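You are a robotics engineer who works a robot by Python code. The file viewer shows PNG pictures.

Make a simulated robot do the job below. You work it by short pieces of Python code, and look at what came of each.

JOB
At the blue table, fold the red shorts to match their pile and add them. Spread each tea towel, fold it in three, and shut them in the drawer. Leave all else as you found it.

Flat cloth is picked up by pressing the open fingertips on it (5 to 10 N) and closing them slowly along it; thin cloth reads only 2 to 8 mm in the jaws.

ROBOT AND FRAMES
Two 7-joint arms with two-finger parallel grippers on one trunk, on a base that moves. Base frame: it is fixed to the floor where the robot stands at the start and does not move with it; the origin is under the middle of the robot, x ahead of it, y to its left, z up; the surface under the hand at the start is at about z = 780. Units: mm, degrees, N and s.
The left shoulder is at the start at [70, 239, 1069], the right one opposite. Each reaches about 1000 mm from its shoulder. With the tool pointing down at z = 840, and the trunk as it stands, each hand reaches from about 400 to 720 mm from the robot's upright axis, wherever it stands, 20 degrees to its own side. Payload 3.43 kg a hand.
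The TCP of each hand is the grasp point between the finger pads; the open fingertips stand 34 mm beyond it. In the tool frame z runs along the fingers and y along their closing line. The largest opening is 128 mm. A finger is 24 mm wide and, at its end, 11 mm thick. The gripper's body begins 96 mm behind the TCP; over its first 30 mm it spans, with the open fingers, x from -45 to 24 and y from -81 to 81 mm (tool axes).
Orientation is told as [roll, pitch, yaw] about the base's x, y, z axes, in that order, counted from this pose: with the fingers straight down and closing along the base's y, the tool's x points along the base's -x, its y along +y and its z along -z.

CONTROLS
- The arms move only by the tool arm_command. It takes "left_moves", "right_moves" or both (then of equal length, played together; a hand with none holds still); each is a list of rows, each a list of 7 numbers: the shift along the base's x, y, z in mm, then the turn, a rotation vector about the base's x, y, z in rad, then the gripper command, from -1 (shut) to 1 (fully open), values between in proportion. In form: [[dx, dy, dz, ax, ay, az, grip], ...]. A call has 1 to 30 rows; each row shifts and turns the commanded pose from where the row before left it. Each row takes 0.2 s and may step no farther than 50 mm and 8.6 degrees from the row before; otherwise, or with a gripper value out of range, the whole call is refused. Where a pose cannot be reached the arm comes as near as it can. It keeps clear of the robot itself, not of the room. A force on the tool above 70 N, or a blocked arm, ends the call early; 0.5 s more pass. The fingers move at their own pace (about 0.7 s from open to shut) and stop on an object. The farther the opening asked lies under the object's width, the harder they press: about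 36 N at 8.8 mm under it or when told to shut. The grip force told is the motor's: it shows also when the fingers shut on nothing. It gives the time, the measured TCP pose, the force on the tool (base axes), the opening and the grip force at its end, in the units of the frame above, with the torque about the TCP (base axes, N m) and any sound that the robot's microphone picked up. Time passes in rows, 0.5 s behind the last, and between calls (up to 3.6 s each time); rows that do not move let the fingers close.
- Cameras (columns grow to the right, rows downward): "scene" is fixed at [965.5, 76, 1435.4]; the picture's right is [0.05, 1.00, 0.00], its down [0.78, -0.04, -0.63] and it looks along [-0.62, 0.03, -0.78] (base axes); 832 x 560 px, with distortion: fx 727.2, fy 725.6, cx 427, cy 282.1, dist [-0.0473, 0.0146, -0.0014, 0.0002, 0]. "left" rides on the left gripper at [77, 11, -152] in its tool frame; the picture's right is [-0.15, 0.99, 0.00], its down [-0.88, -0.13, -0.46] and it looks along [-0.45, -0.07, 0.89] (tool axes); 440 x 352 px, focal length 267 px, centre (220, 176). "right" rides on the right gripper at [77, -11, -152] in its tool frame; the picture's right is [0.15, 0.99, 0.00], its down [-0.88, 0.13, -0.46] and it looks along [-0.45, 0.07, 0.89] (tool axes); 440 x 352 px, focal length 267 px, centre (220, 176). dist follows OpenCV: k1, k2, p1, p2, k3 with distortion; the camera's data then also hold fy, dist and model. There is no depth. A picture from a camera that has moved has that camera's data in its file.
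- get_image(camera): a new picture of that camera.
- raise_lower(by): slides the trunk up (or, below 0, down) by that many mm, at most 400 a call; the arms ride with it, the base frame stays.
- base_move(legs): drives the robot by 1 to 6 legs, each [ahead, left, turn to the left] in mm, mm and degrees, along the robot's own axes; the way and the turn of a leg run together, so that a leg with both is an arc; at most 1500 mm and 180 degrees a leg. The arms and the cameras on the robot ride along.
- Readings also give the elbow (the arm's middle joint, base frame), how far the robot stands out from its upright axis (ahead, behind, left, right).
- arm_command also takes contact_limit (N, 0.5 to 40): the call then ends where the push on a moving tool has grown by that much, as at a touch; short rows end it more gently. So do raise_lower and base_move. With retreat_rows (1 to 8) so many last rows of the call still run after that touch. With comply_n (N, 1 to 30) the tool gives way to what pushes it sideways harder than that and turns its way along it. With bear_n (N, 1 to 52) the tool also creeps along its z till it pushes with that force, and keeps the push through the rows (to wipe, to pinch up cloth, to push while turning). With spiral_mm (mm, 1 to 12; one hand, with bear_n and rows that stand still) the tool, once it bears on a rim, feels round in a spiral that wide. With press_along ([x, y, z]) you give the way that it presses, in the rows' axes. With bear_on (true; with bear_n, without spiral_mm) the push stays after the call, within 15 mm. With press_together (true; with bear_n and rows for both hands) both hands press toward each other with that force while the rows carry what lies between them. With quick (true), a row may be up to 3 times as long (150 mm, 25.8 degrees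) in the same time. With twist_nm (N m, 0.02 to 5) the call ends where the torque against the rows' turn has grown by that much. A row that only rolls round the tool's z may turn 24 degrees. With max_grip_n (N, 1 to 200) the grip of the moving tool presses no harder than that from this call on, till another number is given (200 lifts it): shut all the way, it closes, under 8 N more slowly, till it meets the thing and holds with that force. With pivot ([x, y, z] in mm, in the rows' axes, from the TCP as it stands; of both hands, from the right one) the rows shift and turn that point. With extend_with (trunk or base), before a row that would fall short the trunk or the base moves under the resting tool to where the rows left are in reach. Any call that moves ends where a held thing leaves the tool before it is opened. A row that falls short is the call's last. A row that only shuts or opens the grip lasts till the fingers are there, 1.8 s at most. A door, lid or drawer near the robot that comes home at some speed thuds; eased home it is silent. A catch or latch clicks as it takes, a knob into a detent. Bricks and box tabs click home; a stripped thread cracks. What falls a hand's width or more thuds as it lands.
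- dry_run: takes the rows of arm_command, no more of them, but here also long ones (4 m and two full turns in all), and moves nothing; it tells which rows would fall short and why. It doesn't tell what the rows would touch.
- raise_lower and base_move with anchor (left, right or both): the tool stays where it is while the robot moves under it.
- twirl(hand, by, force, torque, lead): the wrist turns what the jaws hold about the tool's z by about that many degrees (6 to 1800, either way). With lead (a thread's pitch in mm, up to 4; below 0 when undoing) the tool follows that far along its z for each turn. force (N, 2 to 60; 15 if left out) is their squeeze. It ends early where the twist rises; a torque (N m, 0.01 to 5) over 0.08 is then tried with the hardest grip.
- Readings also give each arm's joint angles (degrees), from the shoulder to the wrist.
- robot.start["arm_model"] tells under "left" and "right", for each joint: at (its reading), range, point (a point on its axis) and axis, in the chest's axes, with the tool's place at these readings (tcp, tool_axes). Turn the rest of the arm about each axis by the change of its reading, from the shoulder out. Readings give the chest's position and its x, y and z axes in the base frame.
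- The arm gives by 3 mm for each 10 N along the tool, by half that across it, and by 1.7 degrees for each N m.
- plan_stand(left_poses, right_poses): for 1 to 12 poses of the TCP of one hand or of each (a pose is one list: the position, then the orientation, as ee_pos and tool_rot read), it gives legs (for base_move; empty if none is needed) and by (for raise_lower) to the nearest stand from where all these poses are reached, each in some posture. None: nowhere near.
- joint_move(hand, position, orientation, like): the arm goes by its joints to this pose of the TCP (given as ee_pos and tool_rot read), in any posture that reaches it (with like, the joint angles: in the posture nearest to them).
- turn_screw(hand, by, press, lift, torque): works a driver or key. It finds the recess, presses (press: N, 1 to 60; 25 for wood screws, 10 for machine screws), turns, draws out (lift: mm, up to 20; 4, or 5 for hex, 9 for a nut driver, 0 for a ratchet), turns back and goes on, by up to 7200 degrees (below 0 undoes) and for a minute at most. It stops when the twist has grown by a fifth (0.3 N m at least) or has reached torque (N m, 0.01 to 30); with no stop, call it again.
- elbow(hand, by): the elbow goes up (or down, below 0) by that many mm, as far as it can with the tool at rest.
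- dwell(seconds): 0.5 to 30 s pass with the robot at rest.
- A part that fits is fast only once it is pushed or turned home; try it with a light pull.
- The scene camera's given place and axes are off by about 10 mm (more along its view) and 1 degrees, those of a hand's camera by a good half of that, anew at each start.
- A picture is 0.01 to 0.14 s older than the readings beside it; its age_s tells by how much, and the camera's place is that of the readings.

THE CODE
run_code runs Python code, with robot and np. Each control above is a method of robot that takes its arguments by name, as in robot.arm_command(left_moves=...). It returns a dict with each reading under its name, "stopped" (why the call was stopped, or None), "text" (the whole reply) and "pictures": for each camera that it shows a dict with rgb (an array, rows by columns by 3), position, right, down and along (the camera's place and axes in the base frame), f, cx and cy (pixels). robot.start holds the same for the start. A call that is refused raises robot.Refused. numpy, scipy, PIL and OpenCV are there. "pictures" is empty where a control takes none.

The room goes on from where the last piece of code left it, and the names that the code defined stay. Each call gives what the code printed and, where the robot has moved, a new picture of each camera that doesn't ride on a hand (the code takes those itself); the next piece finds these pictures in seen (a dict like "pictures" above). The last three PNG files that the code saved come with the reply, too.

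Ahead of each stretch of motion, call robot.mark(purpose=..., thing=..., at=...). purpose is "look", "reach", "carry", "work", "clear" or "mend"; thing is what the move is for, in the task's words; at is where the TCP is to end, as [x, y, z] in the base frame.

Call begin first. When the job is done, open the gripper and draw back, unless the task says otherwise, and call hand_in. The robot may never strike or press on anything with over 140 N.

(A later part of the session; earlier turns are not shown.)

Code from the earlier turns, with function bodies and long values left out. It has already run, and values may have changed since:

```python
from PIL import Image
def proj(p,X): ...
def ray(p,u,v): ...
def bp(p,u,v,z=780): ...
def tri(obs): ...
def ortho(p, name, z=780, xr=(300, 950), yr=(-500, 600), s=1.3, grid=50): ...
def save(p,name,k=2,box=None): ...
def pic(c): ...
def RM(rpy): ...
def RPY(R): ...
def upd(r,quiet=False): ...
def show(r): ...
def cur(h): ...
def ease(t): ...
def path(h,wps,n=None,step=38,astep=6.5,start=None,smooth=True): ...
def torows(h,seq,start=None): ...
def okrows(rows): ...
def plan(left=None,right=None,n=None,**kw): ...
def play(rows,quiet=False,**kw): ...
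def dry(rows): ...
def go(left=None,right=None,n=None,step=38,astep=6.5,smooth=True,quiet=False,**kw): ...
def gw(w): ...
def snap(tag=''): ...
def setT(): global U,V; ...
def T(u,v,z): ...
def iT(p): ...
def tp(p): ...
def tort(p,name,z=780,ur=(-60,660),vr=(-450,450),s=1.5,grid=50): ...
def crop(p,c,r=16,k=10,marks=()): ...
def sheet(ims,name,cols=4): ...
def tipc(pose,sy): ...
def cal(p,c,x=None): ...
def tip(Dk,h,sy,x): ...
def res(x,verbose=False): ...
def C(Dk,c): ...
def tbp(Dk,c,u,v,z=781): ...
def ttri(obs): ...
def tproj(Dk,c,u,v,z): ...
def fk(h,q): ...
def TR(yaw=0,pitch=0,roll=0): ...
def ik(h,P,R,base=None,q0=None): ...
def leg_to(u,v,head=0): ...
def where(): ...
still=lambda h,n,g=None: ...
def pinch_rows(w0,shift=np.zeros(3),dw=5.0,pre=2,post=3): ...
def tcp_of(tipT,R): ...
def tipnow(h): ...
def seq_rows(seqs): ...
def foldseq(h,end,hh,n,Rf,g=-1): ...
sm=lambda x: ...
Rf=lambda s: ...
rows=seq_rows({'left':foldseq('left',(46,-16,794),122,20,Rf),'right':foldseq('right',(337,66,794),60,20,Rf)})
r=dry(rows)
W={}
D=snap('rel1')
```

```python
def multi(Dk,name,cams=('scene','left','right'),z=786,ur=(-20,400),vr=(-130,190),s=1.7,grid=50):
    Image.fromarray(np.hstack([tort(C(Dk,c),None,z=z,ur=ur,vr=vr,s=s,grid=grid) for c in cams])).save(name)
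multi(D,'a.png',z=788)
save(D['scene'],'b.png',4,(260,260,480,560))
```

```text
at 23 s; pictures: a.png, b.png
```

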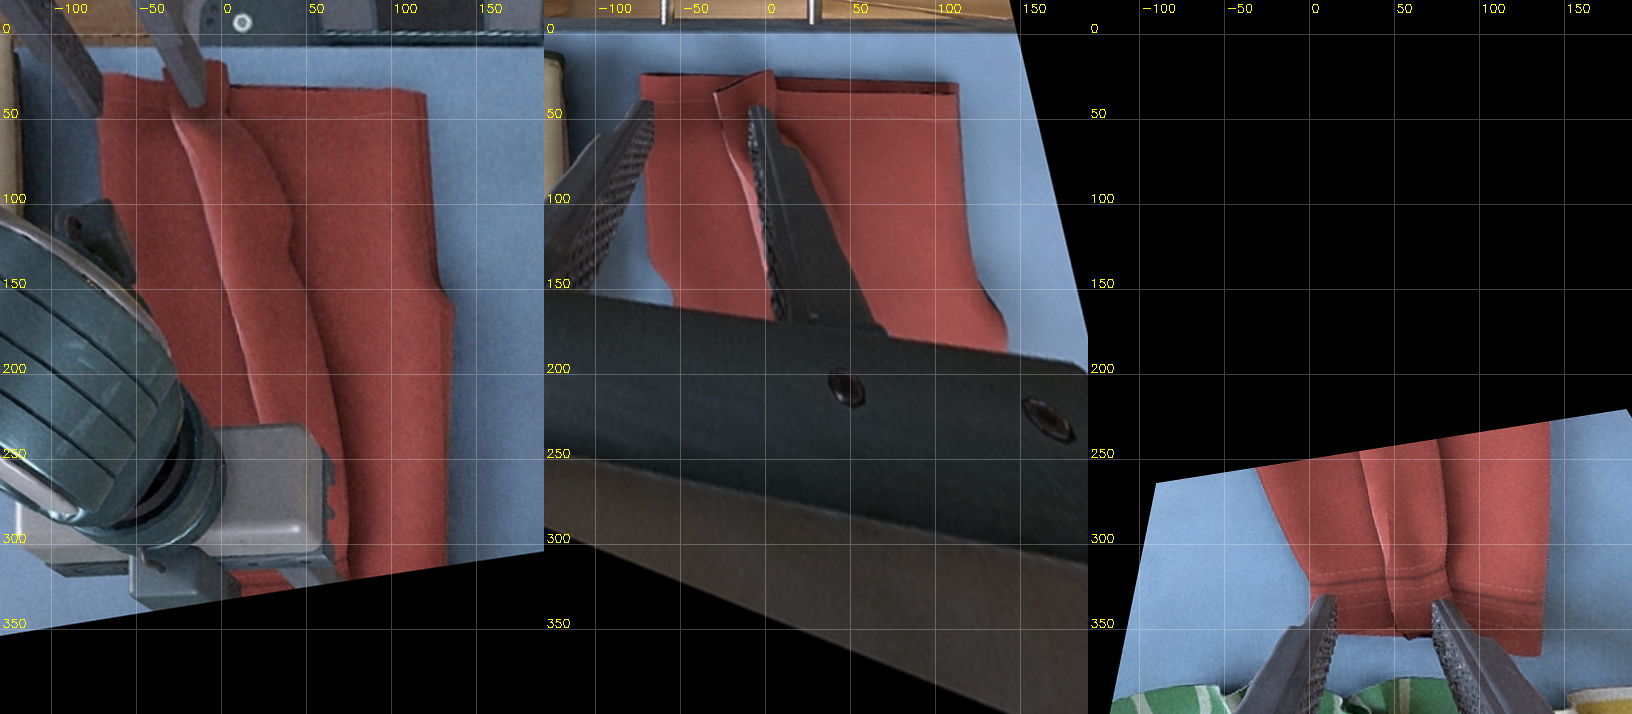

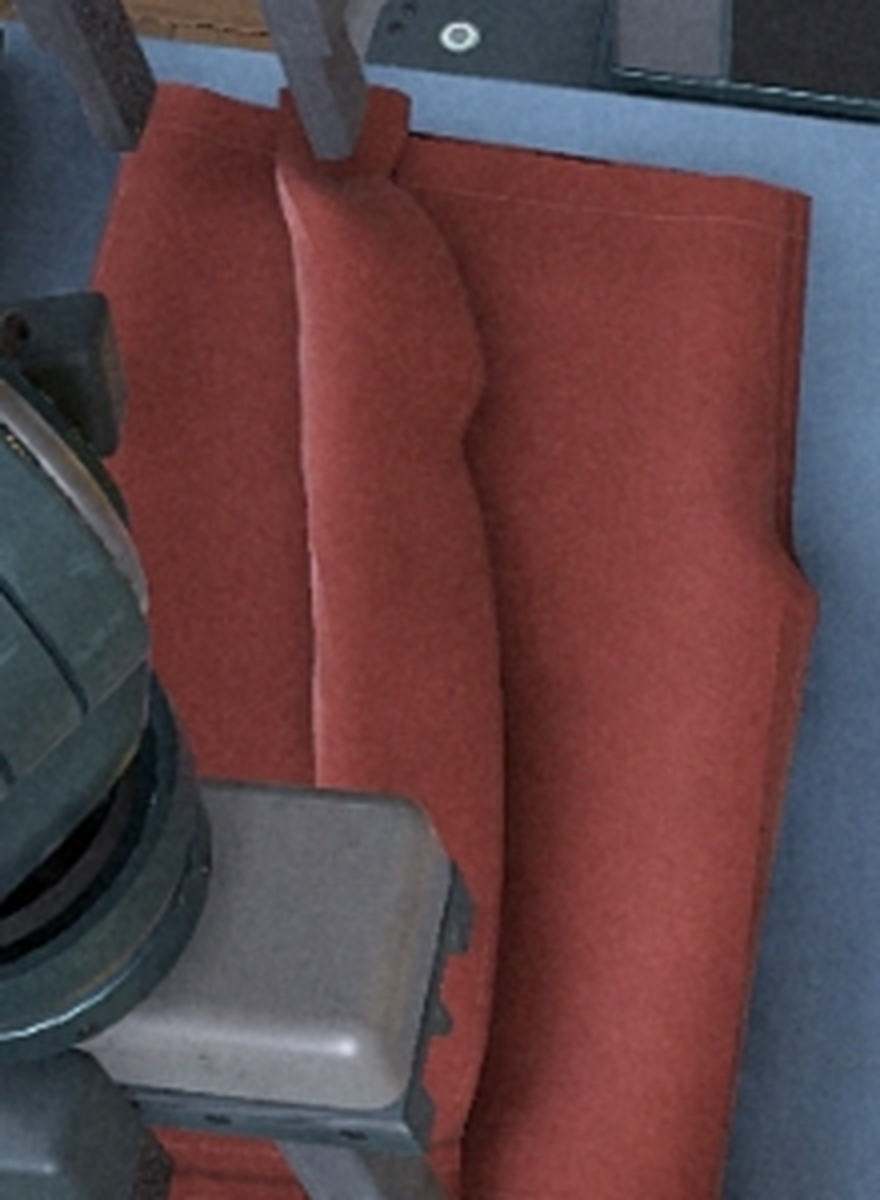

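```python
print(ttri([(D,'scene',362.5,283.7),(D,'left',265.2,110.4)]),ttri([(D,'scene',330,282.5),(D,'left',225.2,134)]))
def W_(u,v,z,R,g=None): return (tcp_of((u,v,z),R),R,g)
robot.mark(purpose='mend',thing='red shorts',at=list(T(85,47,824)))
rows=plan(left=[W_(55,0,835,TR(-35),gw(70)),W_(82,45,820,TR(-70),gw(78)),W_(85,48,800,TR(-70))],
          right=[W_(320,65,835,TR(50),gw(70)),W_(280,96,820,TR(96),gw(78)),W_(278,98,800,TR(96))],astep=7)
r=dry(rows)
if 'every row' in r['text']:
    play(rows); where()
    D=snap('prebrush'); save(D['left'],'l.png',2.5); save(D['right'],'r.png',2.5)
```

```text
(array([ 20.3,   3.7, 791.8]), [array([-0.3,  0.1]), array([ 0.4, -0.2])]) (array([ 30.3, -30.9, 800.1]), [array([-0.2,  0. ]), array([ 0.3, -0.2])])
15 rows: every row is in reach
t 27.8 stopped: None
left [527.7  64.5 834.4] [ -0.3   0.1 -81.3] F [0.  0.1 0.2] w 78.5 gf 0.1 q [  85.    8. -106.  114.   79.  -77.   38.] el [658.0, 365.0, 1153.0]
right [727.1  73.7 834. ] [ 0.1 -0.2 84.5] F [0.  0.8 0.5] w 76.8 gf 0.0 q [ 83.  14. -99.  85.  84. -79. -24.] el [533.0, -198.0, 1140.0]
  > left joints allow a turn about the tool's z of: [210.0, -150.0]
  > right joints allow a turn about the tool's z of: [200.0, -140.0]
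base [-349.3  106.2] 0.1 chest z 1198.9 ('left', array([ 84.7,  47.7, 834.4]), 'el', array([ 151.,  368., 1153.])) ('right', array([278.1,  97.2, 834. ]), 'el', array([ 143., -208., 1140.]))
at 28 s; pictures: scene, l.png, r.png
```

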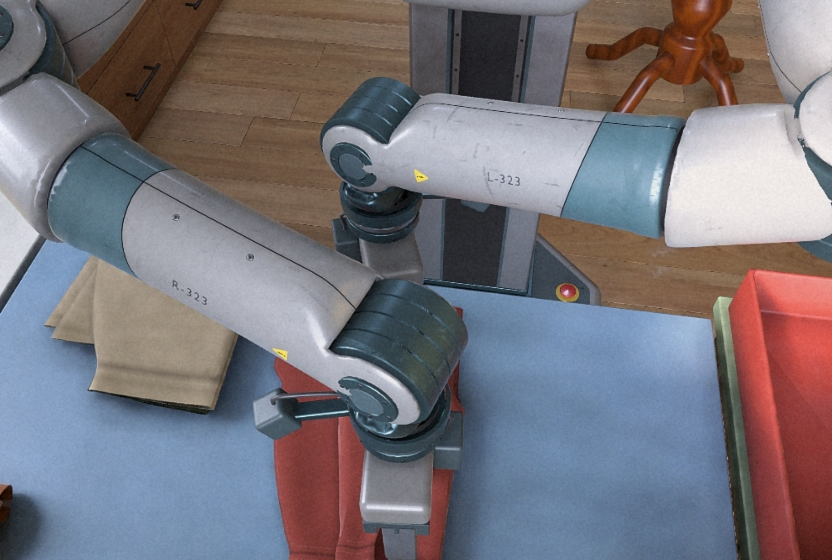

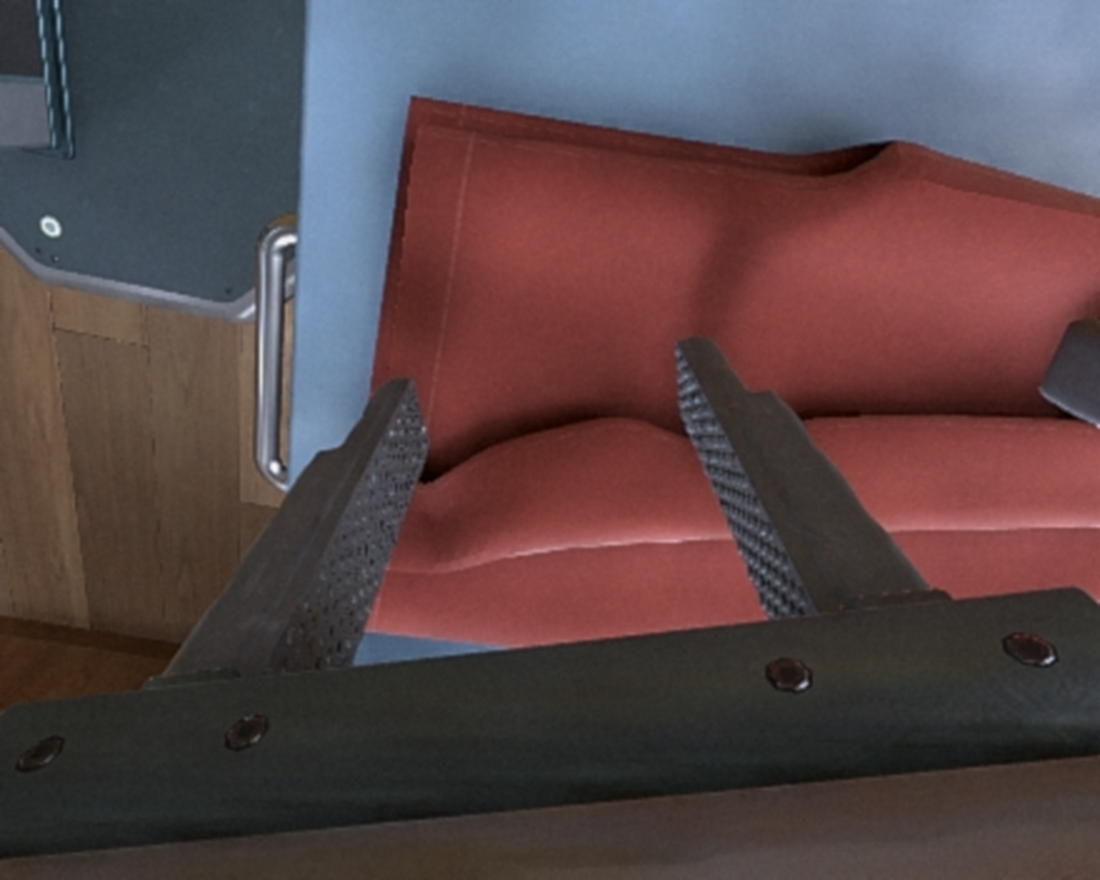

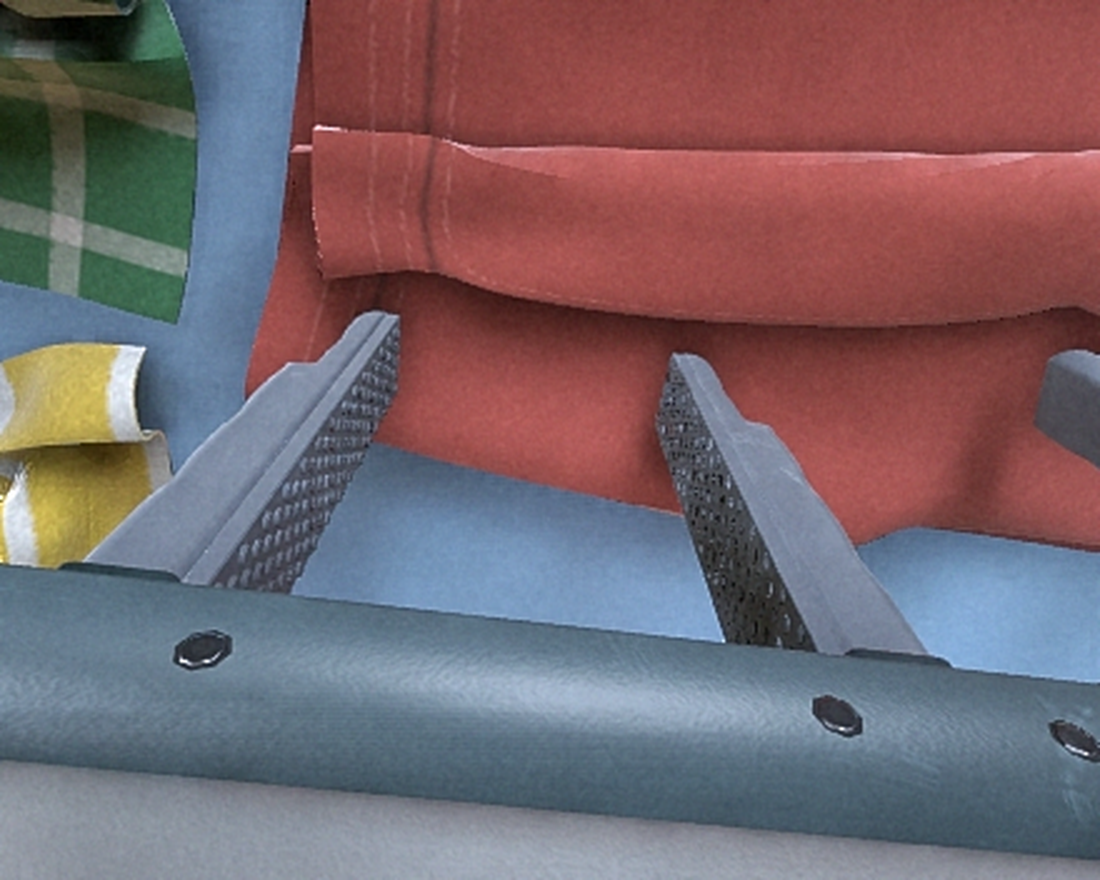

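```python
go(left=[W_(85,48,789.5,TR(-70))],right=[W_(278,98,790.5,TR(96))],n=3,contact_limit=3); where()
D=snap('prebrush2'); save(D['left'],'l.png',2.5); save(D['right'],'r.png',2.5)
```

```text
t 29.0 stopped: None
left [527.7  64.3 823.6] [  0.1   0.1 -81.8] F [-0.2 -0.2  0. ] w 78.5 gf 0.0 q [  84.    8. -106.  113.   77.  -77.   38.] el [657.0, 364.0, 1146.0]
right [727.2  74.9 824.8] [ 0.1 -0.2 84.5] F [0.2 0.3 1.8] w 76.8 gf 0.0 q [ 82.  14. -99.  85.  83. -78. -24.] el [533.0, -196.0, 1134.0]
  > left joints allow a turn about the tool's z of: [210.0, -150.0]
  > right joints allow a turn about the tool's z of: [200.0, -140.0]
base [-349.3  106.2] 0.1 chest z 1198.9 ('left', array([ 84.7,  47.5, 823.6]), 'el', array([ 151.,  367., 1146.])) ('right', array([277.9,  98.4, 824.8]), 'el', array([ 143., -206., 1134.]))
at 29 s; pictures: scene, l.png, r.png
```

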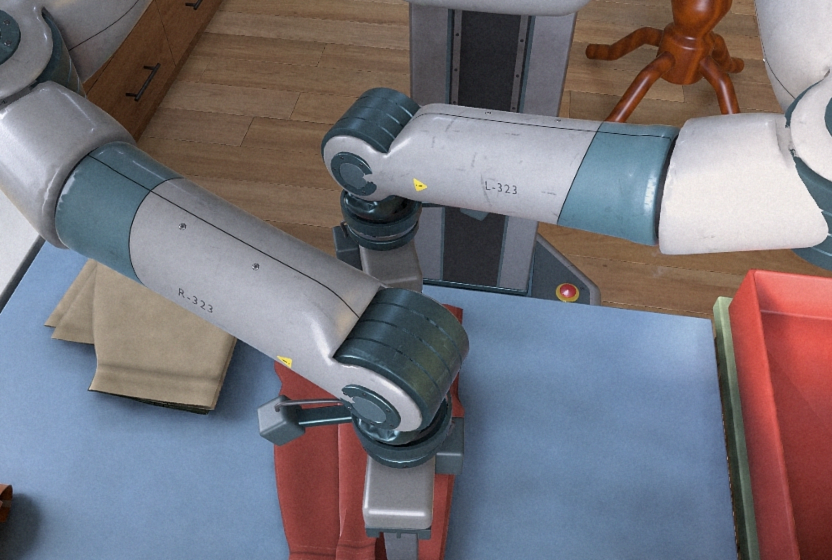

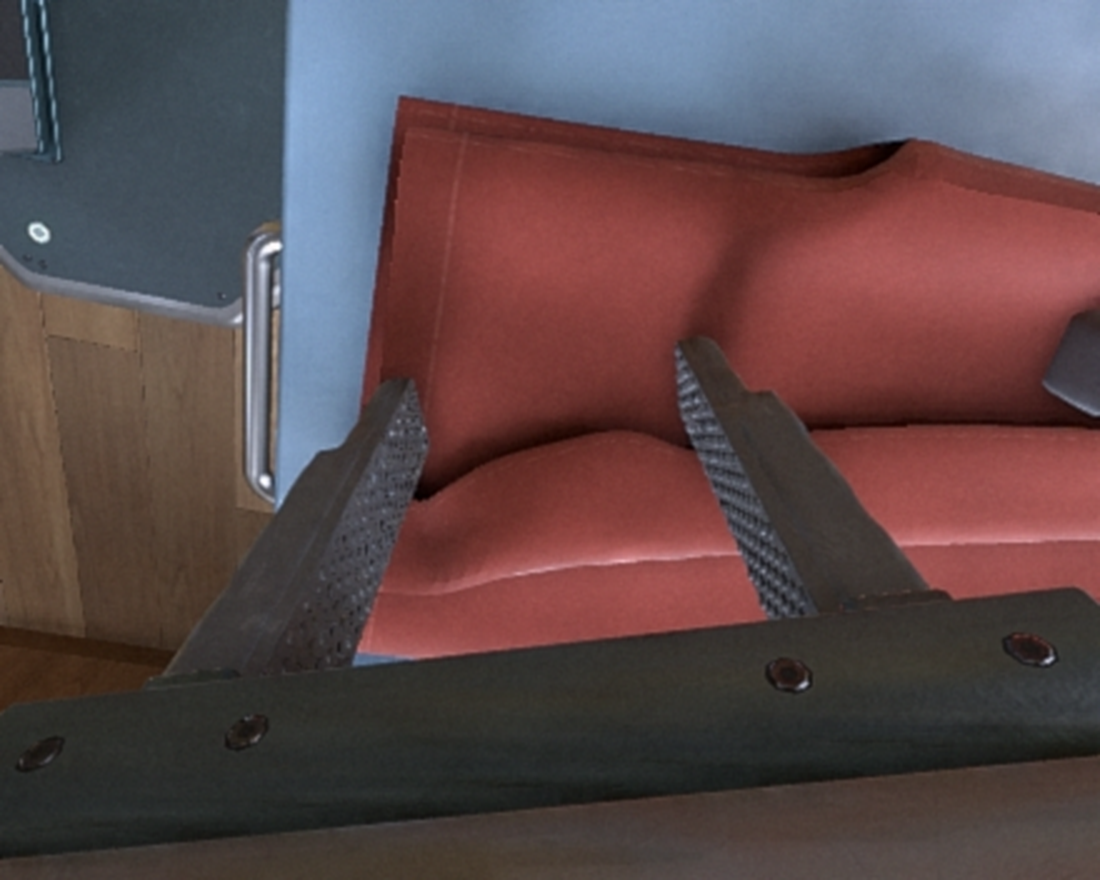

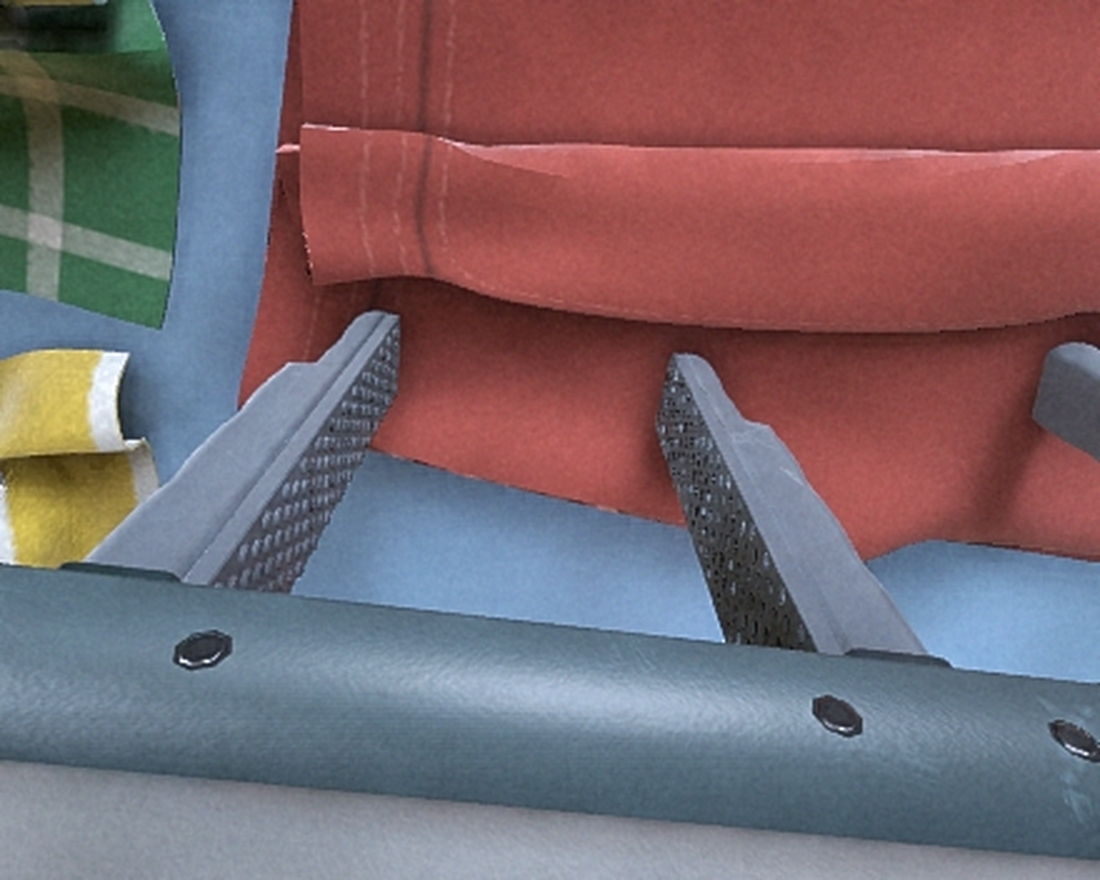

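```python
robot.mark(purpose='mend',thing='red shorts',at=list(T(100,-65,828)))
go(left=[W_(92,-5,789.5,TR(-73))],right=[W_(285,42,791,TR(101))],n=8); where()
D=snap('brush1'); save(D['left'],'l.png',2.5); save(D['right'],'r.png',2.5)
```

```text
t 31.4 stopped: None
left [524.2  11.7 824.2] [ -0.1  -0.2 -84.8] F [ 0.1 -0.1 -0.4] w 78.5 gf 0.1 q [  83.    1. -105.  106.   79.  -77.   34.] el [647.0, 317.0, 1142.0]
right [722.9  17.9 824.4] [-0.1  0.1 89.1] F [0.  0.7 1.2] w 76.8 gf 0.0 q [  82.   20. -100.   88.   83.  -78.  -31.] el [514.0, -239.0, 1140.0]
  > left joints allow a turn about the tool's z of: [200.0, -150.0]
  > right joints allow a turn about the tool's z of: [220.0, -140.0]
base [-349.3  106.2] 0.1 chest z 1199.2 ('left', array([ 92. ,  -4.7, 824.2]), 'el', array([ 150.,  319., 1142.])) ('right', array([285.3,  41.7, 824.4]), 'el', array([ 133., -252., 1140.]))
at 31 s; pictures: scene, l.png, r.png
```

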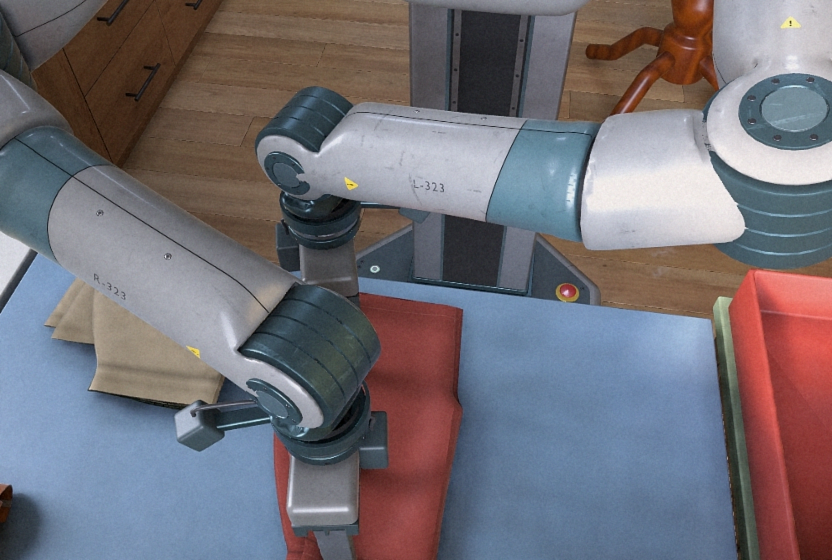

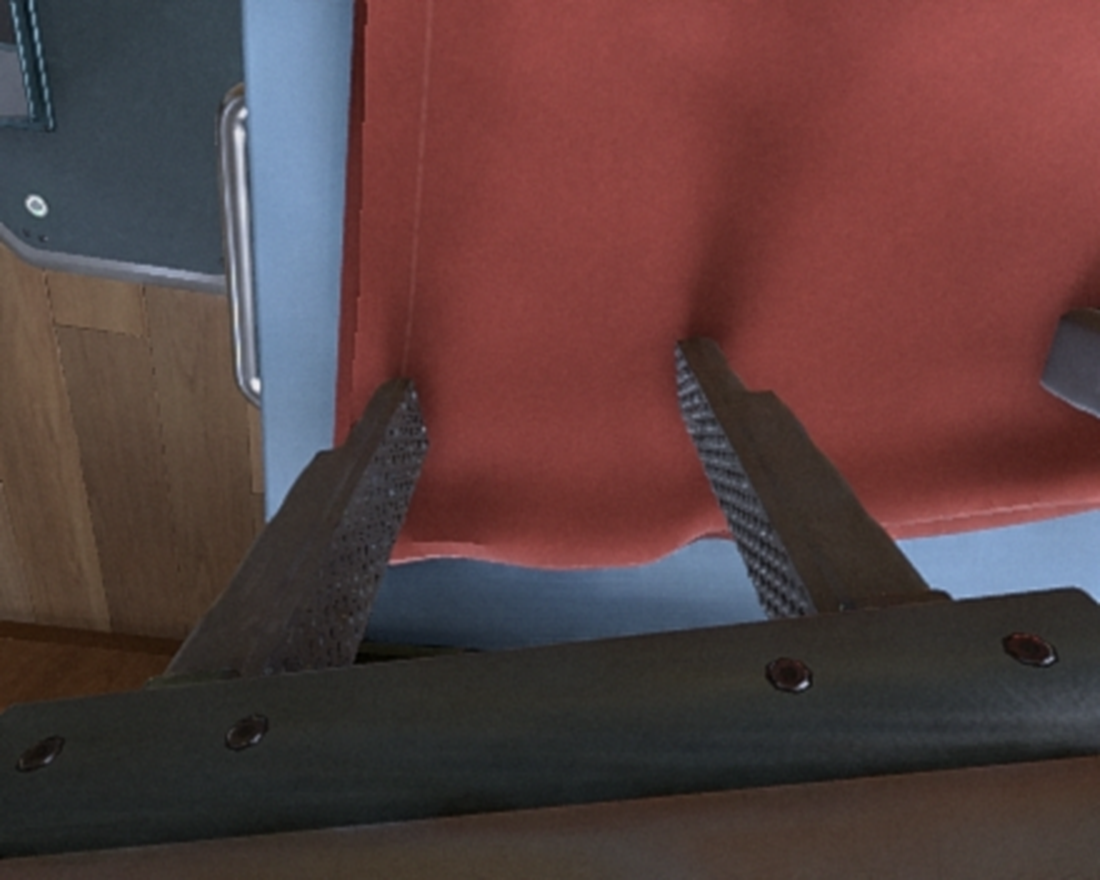

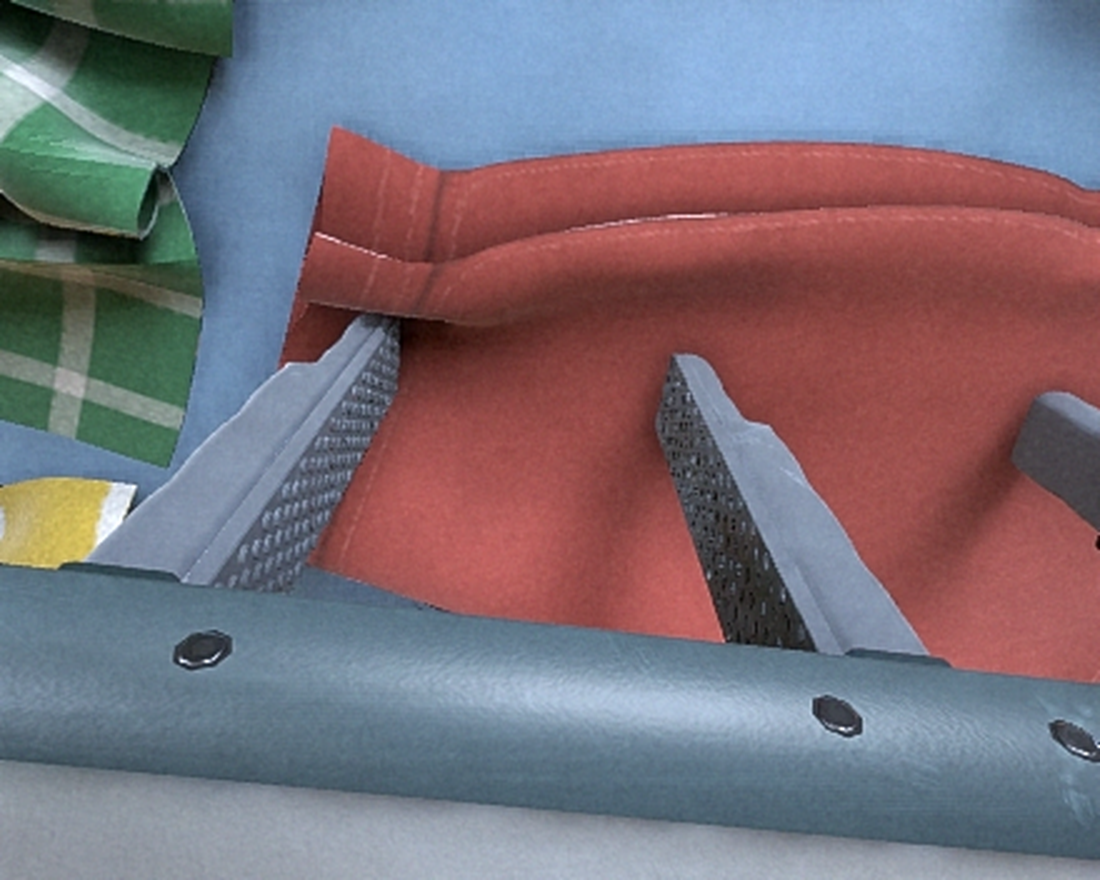

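```python
go(left=[W_(95,-45,790,TR(-78)),W_(96,-62,793,TR(-80)),W_(98,-66,822,TR(-82))],right=[W_(297,0,791,TR(108)),W_(300,-18,793,TR(108)),W_(298,-22,822,TR(105))],n=11); where()
D=snap('brush2'); save(D['left'],'l.png',2.5); save(D['right'],'r.png',2.5); multi(D,'a.png',z=788)
```

```text
t 34.8 stopped: None
left [517.9 -49.9 855.4] [  0.    0.  -93.9] F [-0.2  0.1 -0.2] w 78.5 gf 0.0 q [  86.   -6. -102.   97.   84.  -79.   23.] el [631.0, 262.0, 1162.0]
right [722.7 -46.6 856. ] [ 0.  -0.1 93.3] F [0.6 0.8 0.3] w 76.8 gf 0.1 q [ 86.  27. -99.  90.  86. -79. -41.] el [490.0, -285.0, 1163.0]
  > left joints allow a turn about the tool's z of: [190.0, -150.0]
  > right joints allow a turn about the tool's z of: [210.0, -130.0]
base [-349.3  106.2] 0.1 chest z 1197.7 ('left', array([ 98.3, -66.3, 855.4]), 'el', array([ 146.,  262., 1162.])) ('right', array([298.2, -21.5, 856. ]), 'el', array([ 119., -302., 1163.]))
at 35 s; pictures: scene, l.png, r.png, a.png
```

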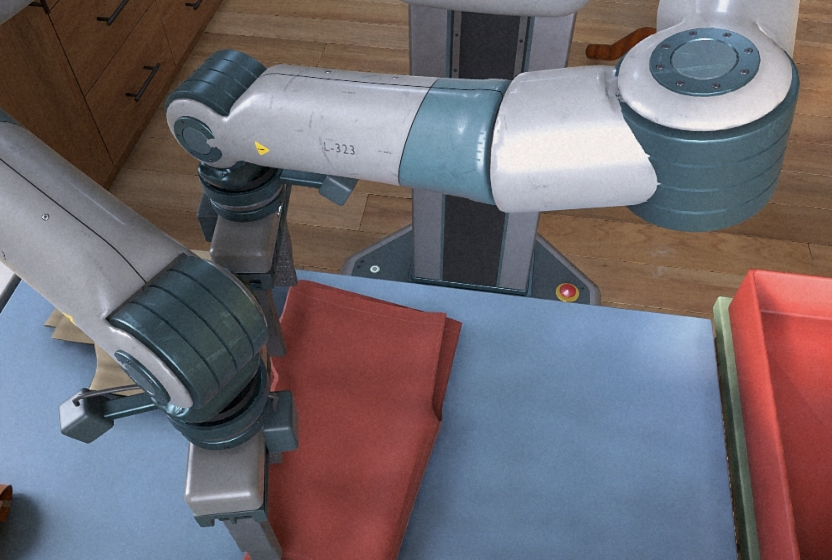

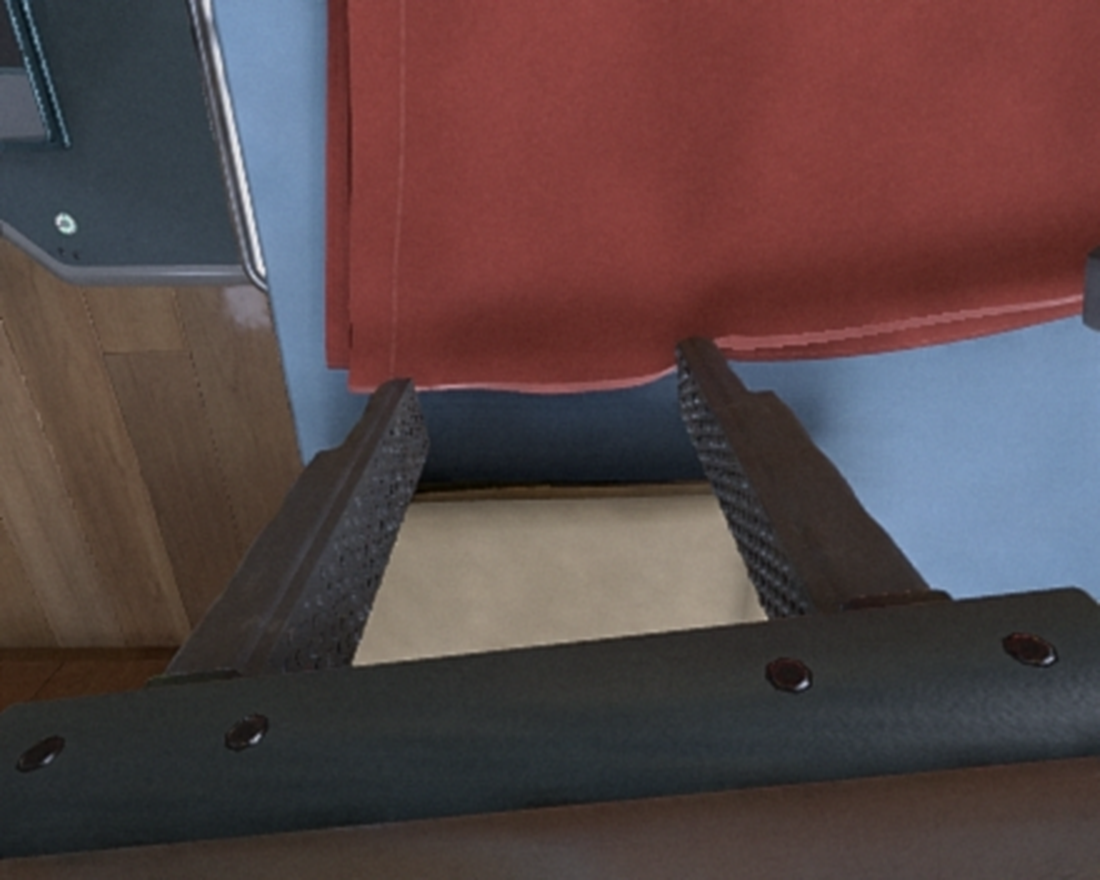

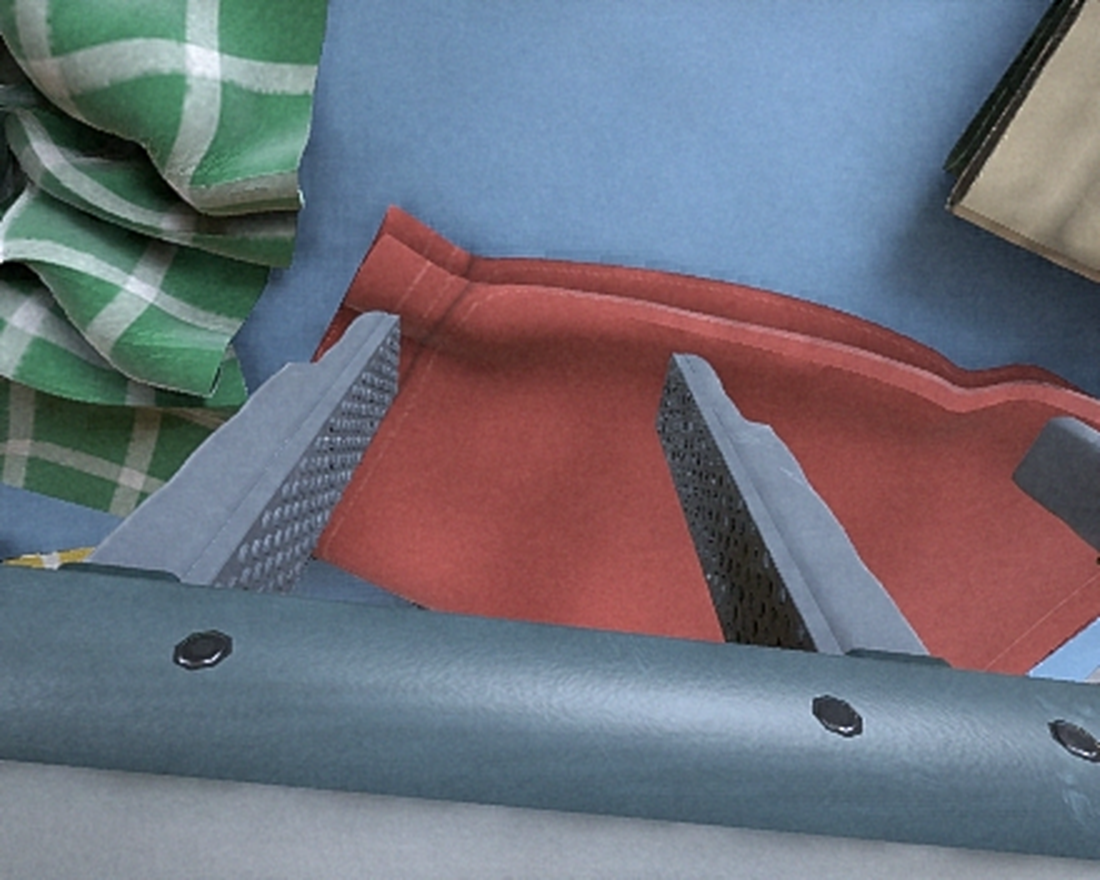

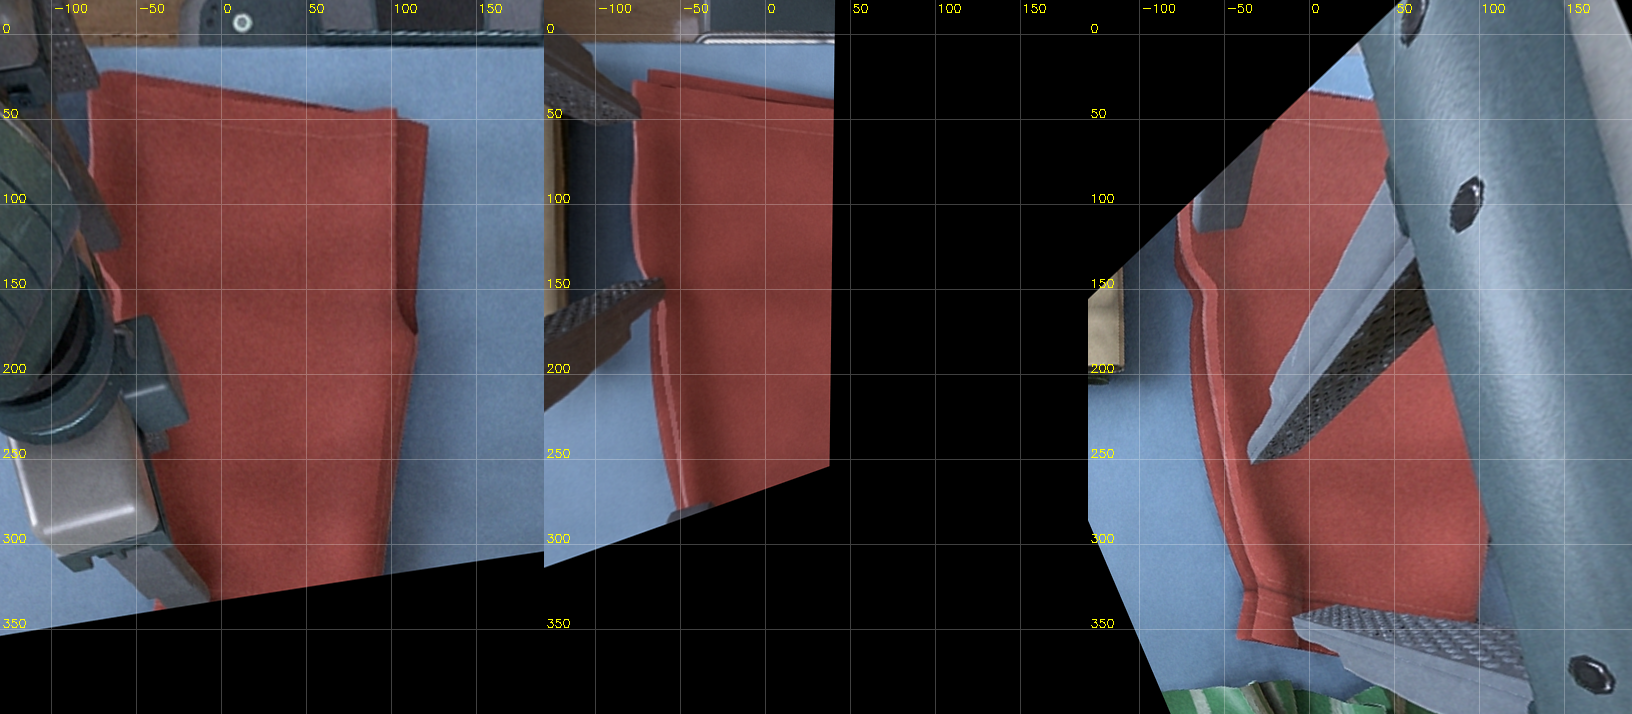

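```python
robot.mark(purpose='reach',thing='red shorts',at=list(T(180,90,824)))
rows=plan(left=[W_(112,50,826,TR(-92),gw(66)),W_(172,90,820,TR(-98),gw(62)),W_(180,90,802,TR(-98.3))],
          right=[W_(265,-42,826,TR(92),gw(66)),W_(172,-43,820,TR(83),gw(62)),W_(160.5,-43,802,TR(81.7))],step=28)
r=dry(rows)
if 'every row' in r['text']:
    play(rows); where()
    D=snap('hover2'); save(D['left'],'l.png',2.5); save(D['right'],'r.png',2.5); multi(D,'a.png',z=788)
```

```text
8 rows: every row is in reach
t 36.9 stopped: None
left [629.5  87.1 836. ] [ 2.0e-01  1.0e-01 -1.1e+02] F [-0.2  0.4  0. ] w 63.4 gf 0.0 q [  88.   14. -106.  104.   83.  -74.   -7.] el [664.0, 411.0, 1169.0]
right [582.7 -39.2 836.5] [-0.2  0.1 70.1] F [0.4 0.7 1. ] w 62.8 gf 0.1 q [  83.   36. -102.  118.   77.  -79.    2.] el [444.0, -339.0, 1146.0]
  > left joints allow a turn about the tool's z of: [160.0, -180.0]
  > right joints allow a turn about the tool's z of: [170.0, -170.0]
base [-349.3  106.2] 0.1 chest z 1194.2 ('left', array([179.8,  90.5, 836. ]), 'el', array([ 148.,  415., 1169.])) ('right', array([159.6, -42.7, 836.5]), 'el', array([  85., -364., 1146.]))
at 37 s; pictures: scene, l.png, r.png, a.png
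```

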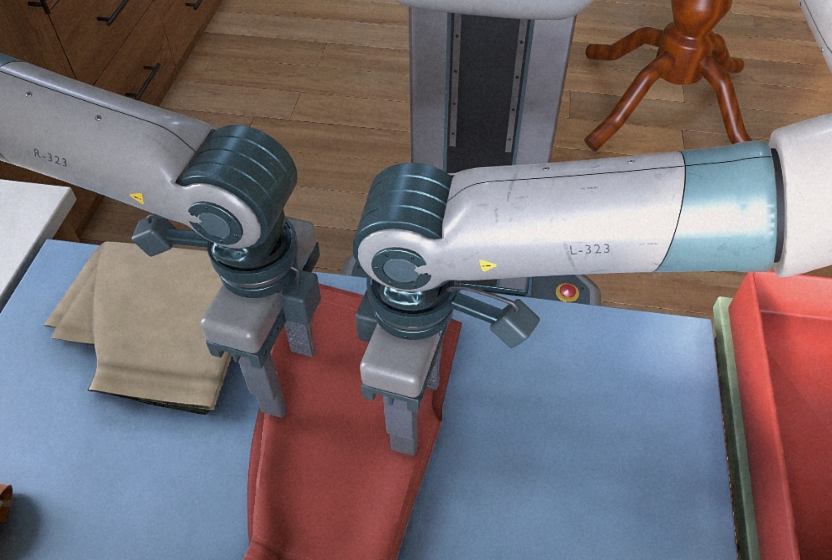

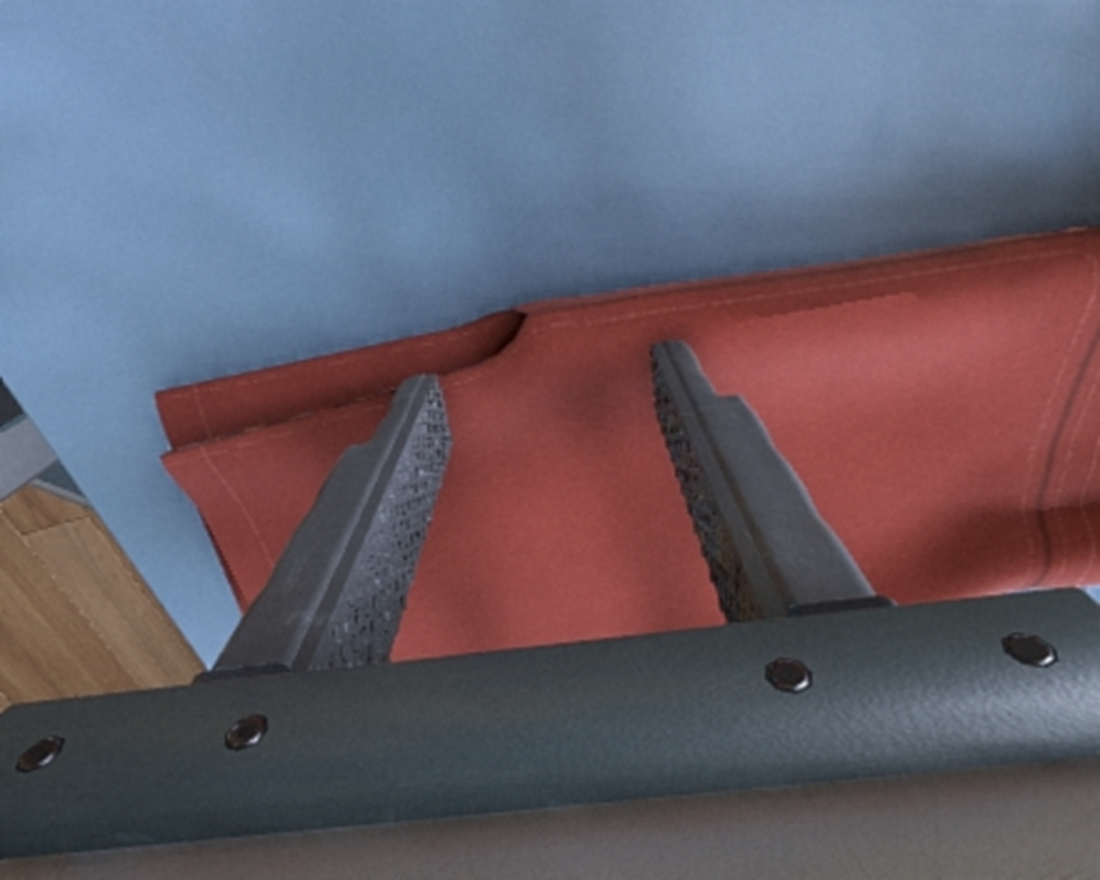

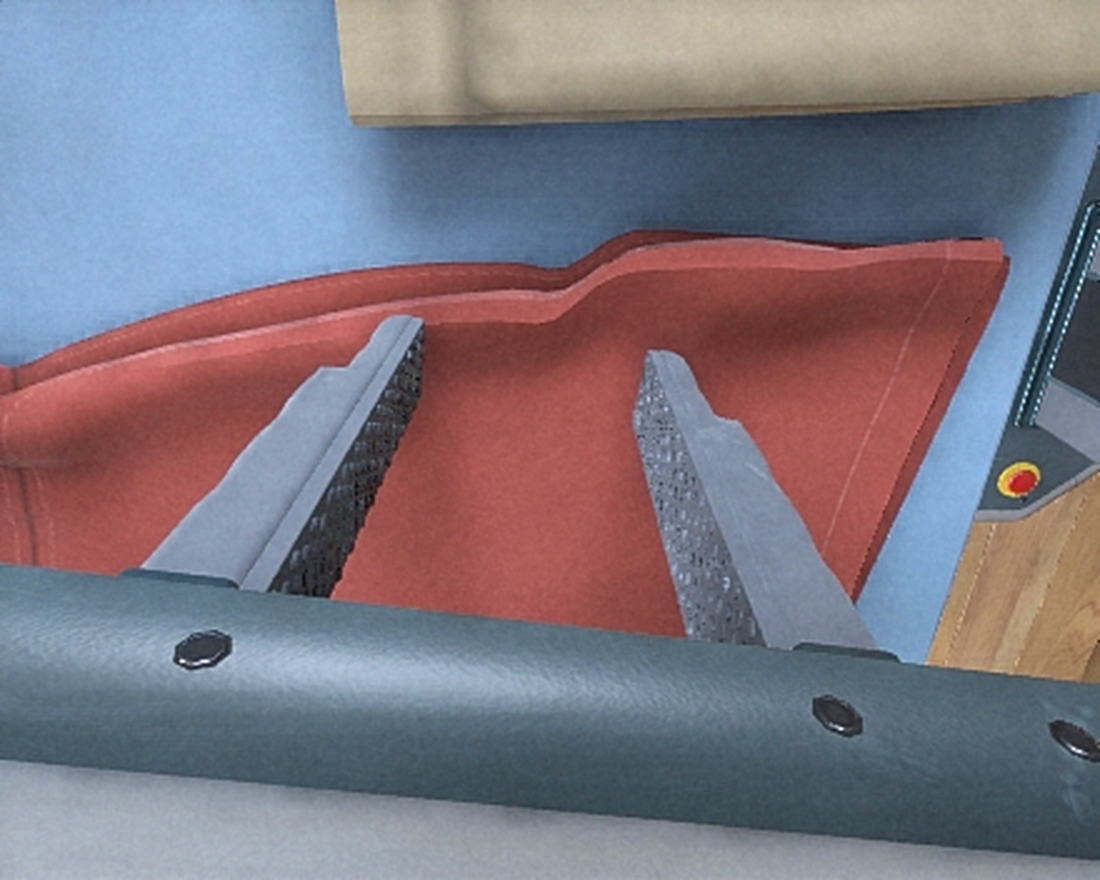

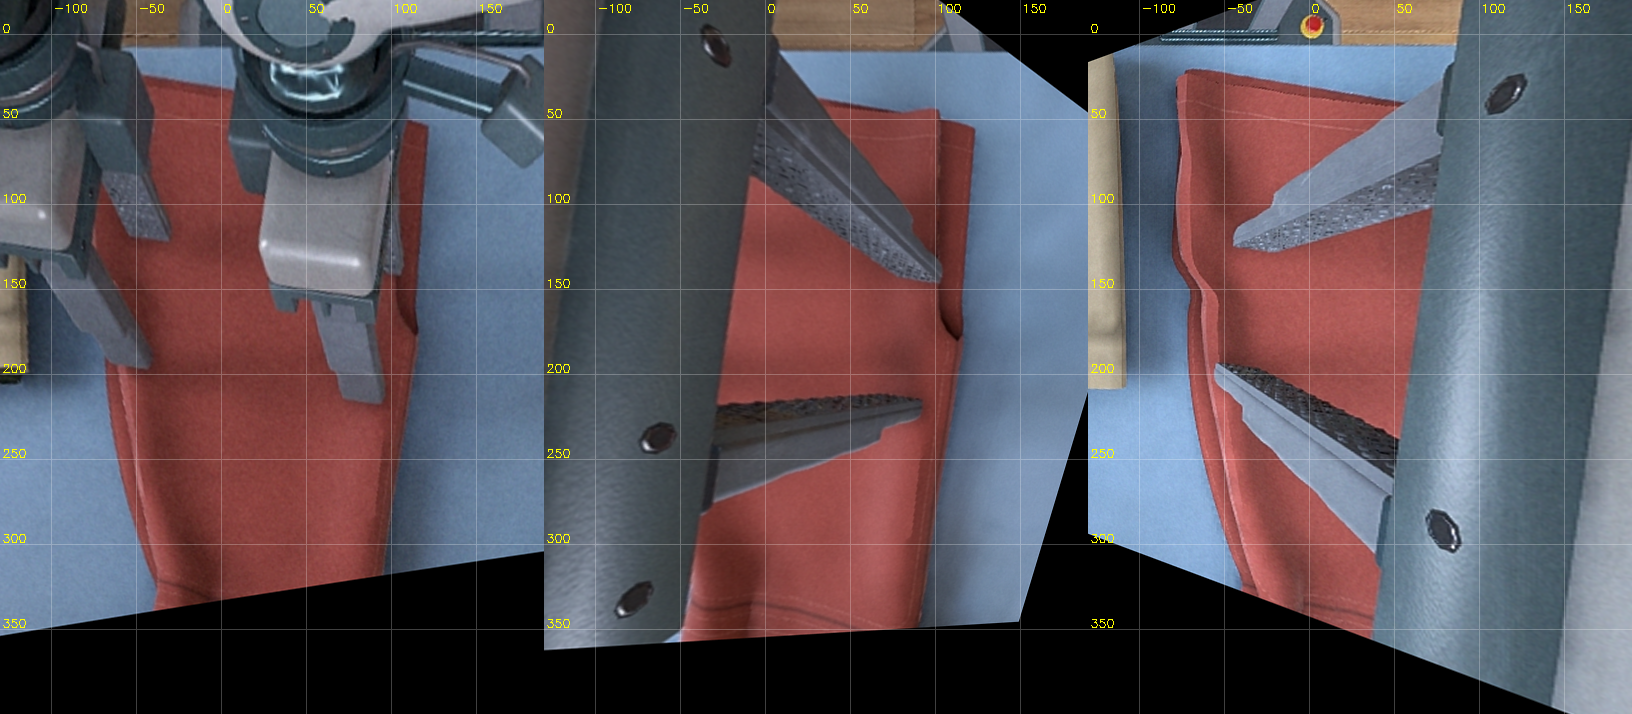

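```python
go(left=[W_(179.5,87,789,TR(-98.3))],right=[W_(161,-38,790,TR(81.7))],n=3,quiet=True)
robot.mark(purpose='work',thing='red shorts',at=list(T(179.5,87,820)))
r=play({'left':pinch_rows(62,pre=6,post=4),'right':pinch_rows(62,pre=6,post=4)},bear_n=8); where()
D=snap('pinch2'); save(D['left'],'l.png',2.5); save(D['right'],'r.png',2.5)
```

```text
t 45.1 stopped: None
left [627.6  82.9 818.8] [ 1.000e-01 -1.000e-01 -1.097e+02] F [-1.  -0.3  8.2] w 6.8 gf 21.3 q [  86.   13. -107.  102.   82.  -74.   -7.] el [663.0, 406.0, 1155.0]
right [586.4 -33.9 820. ] [ 0.1  0.  69.9] F [1.8 1.5 8.5] w 9.4 gf 35.8 q [  82.   35. -102.  116.   76.  -78.    1.] el [448.0, -333.0, 1134.0]
  > left joints allow a turn about the tool's z of: [150.0, -170.0]
  > right joints allow a turn about the tool's z of: [170.0, -150.0]
base [-349.3  106.2] 0.1 chest z 1194.4 ('left', array([178.8,  86. , 818.8]), 'el', array([ 148.,  410., 1155.])) ('right', array([162.1, -36.7, 820. ]), 'el', array([  87., -358., 1134.]))
at 45 s; pictures: scene, l.png, r.png
```

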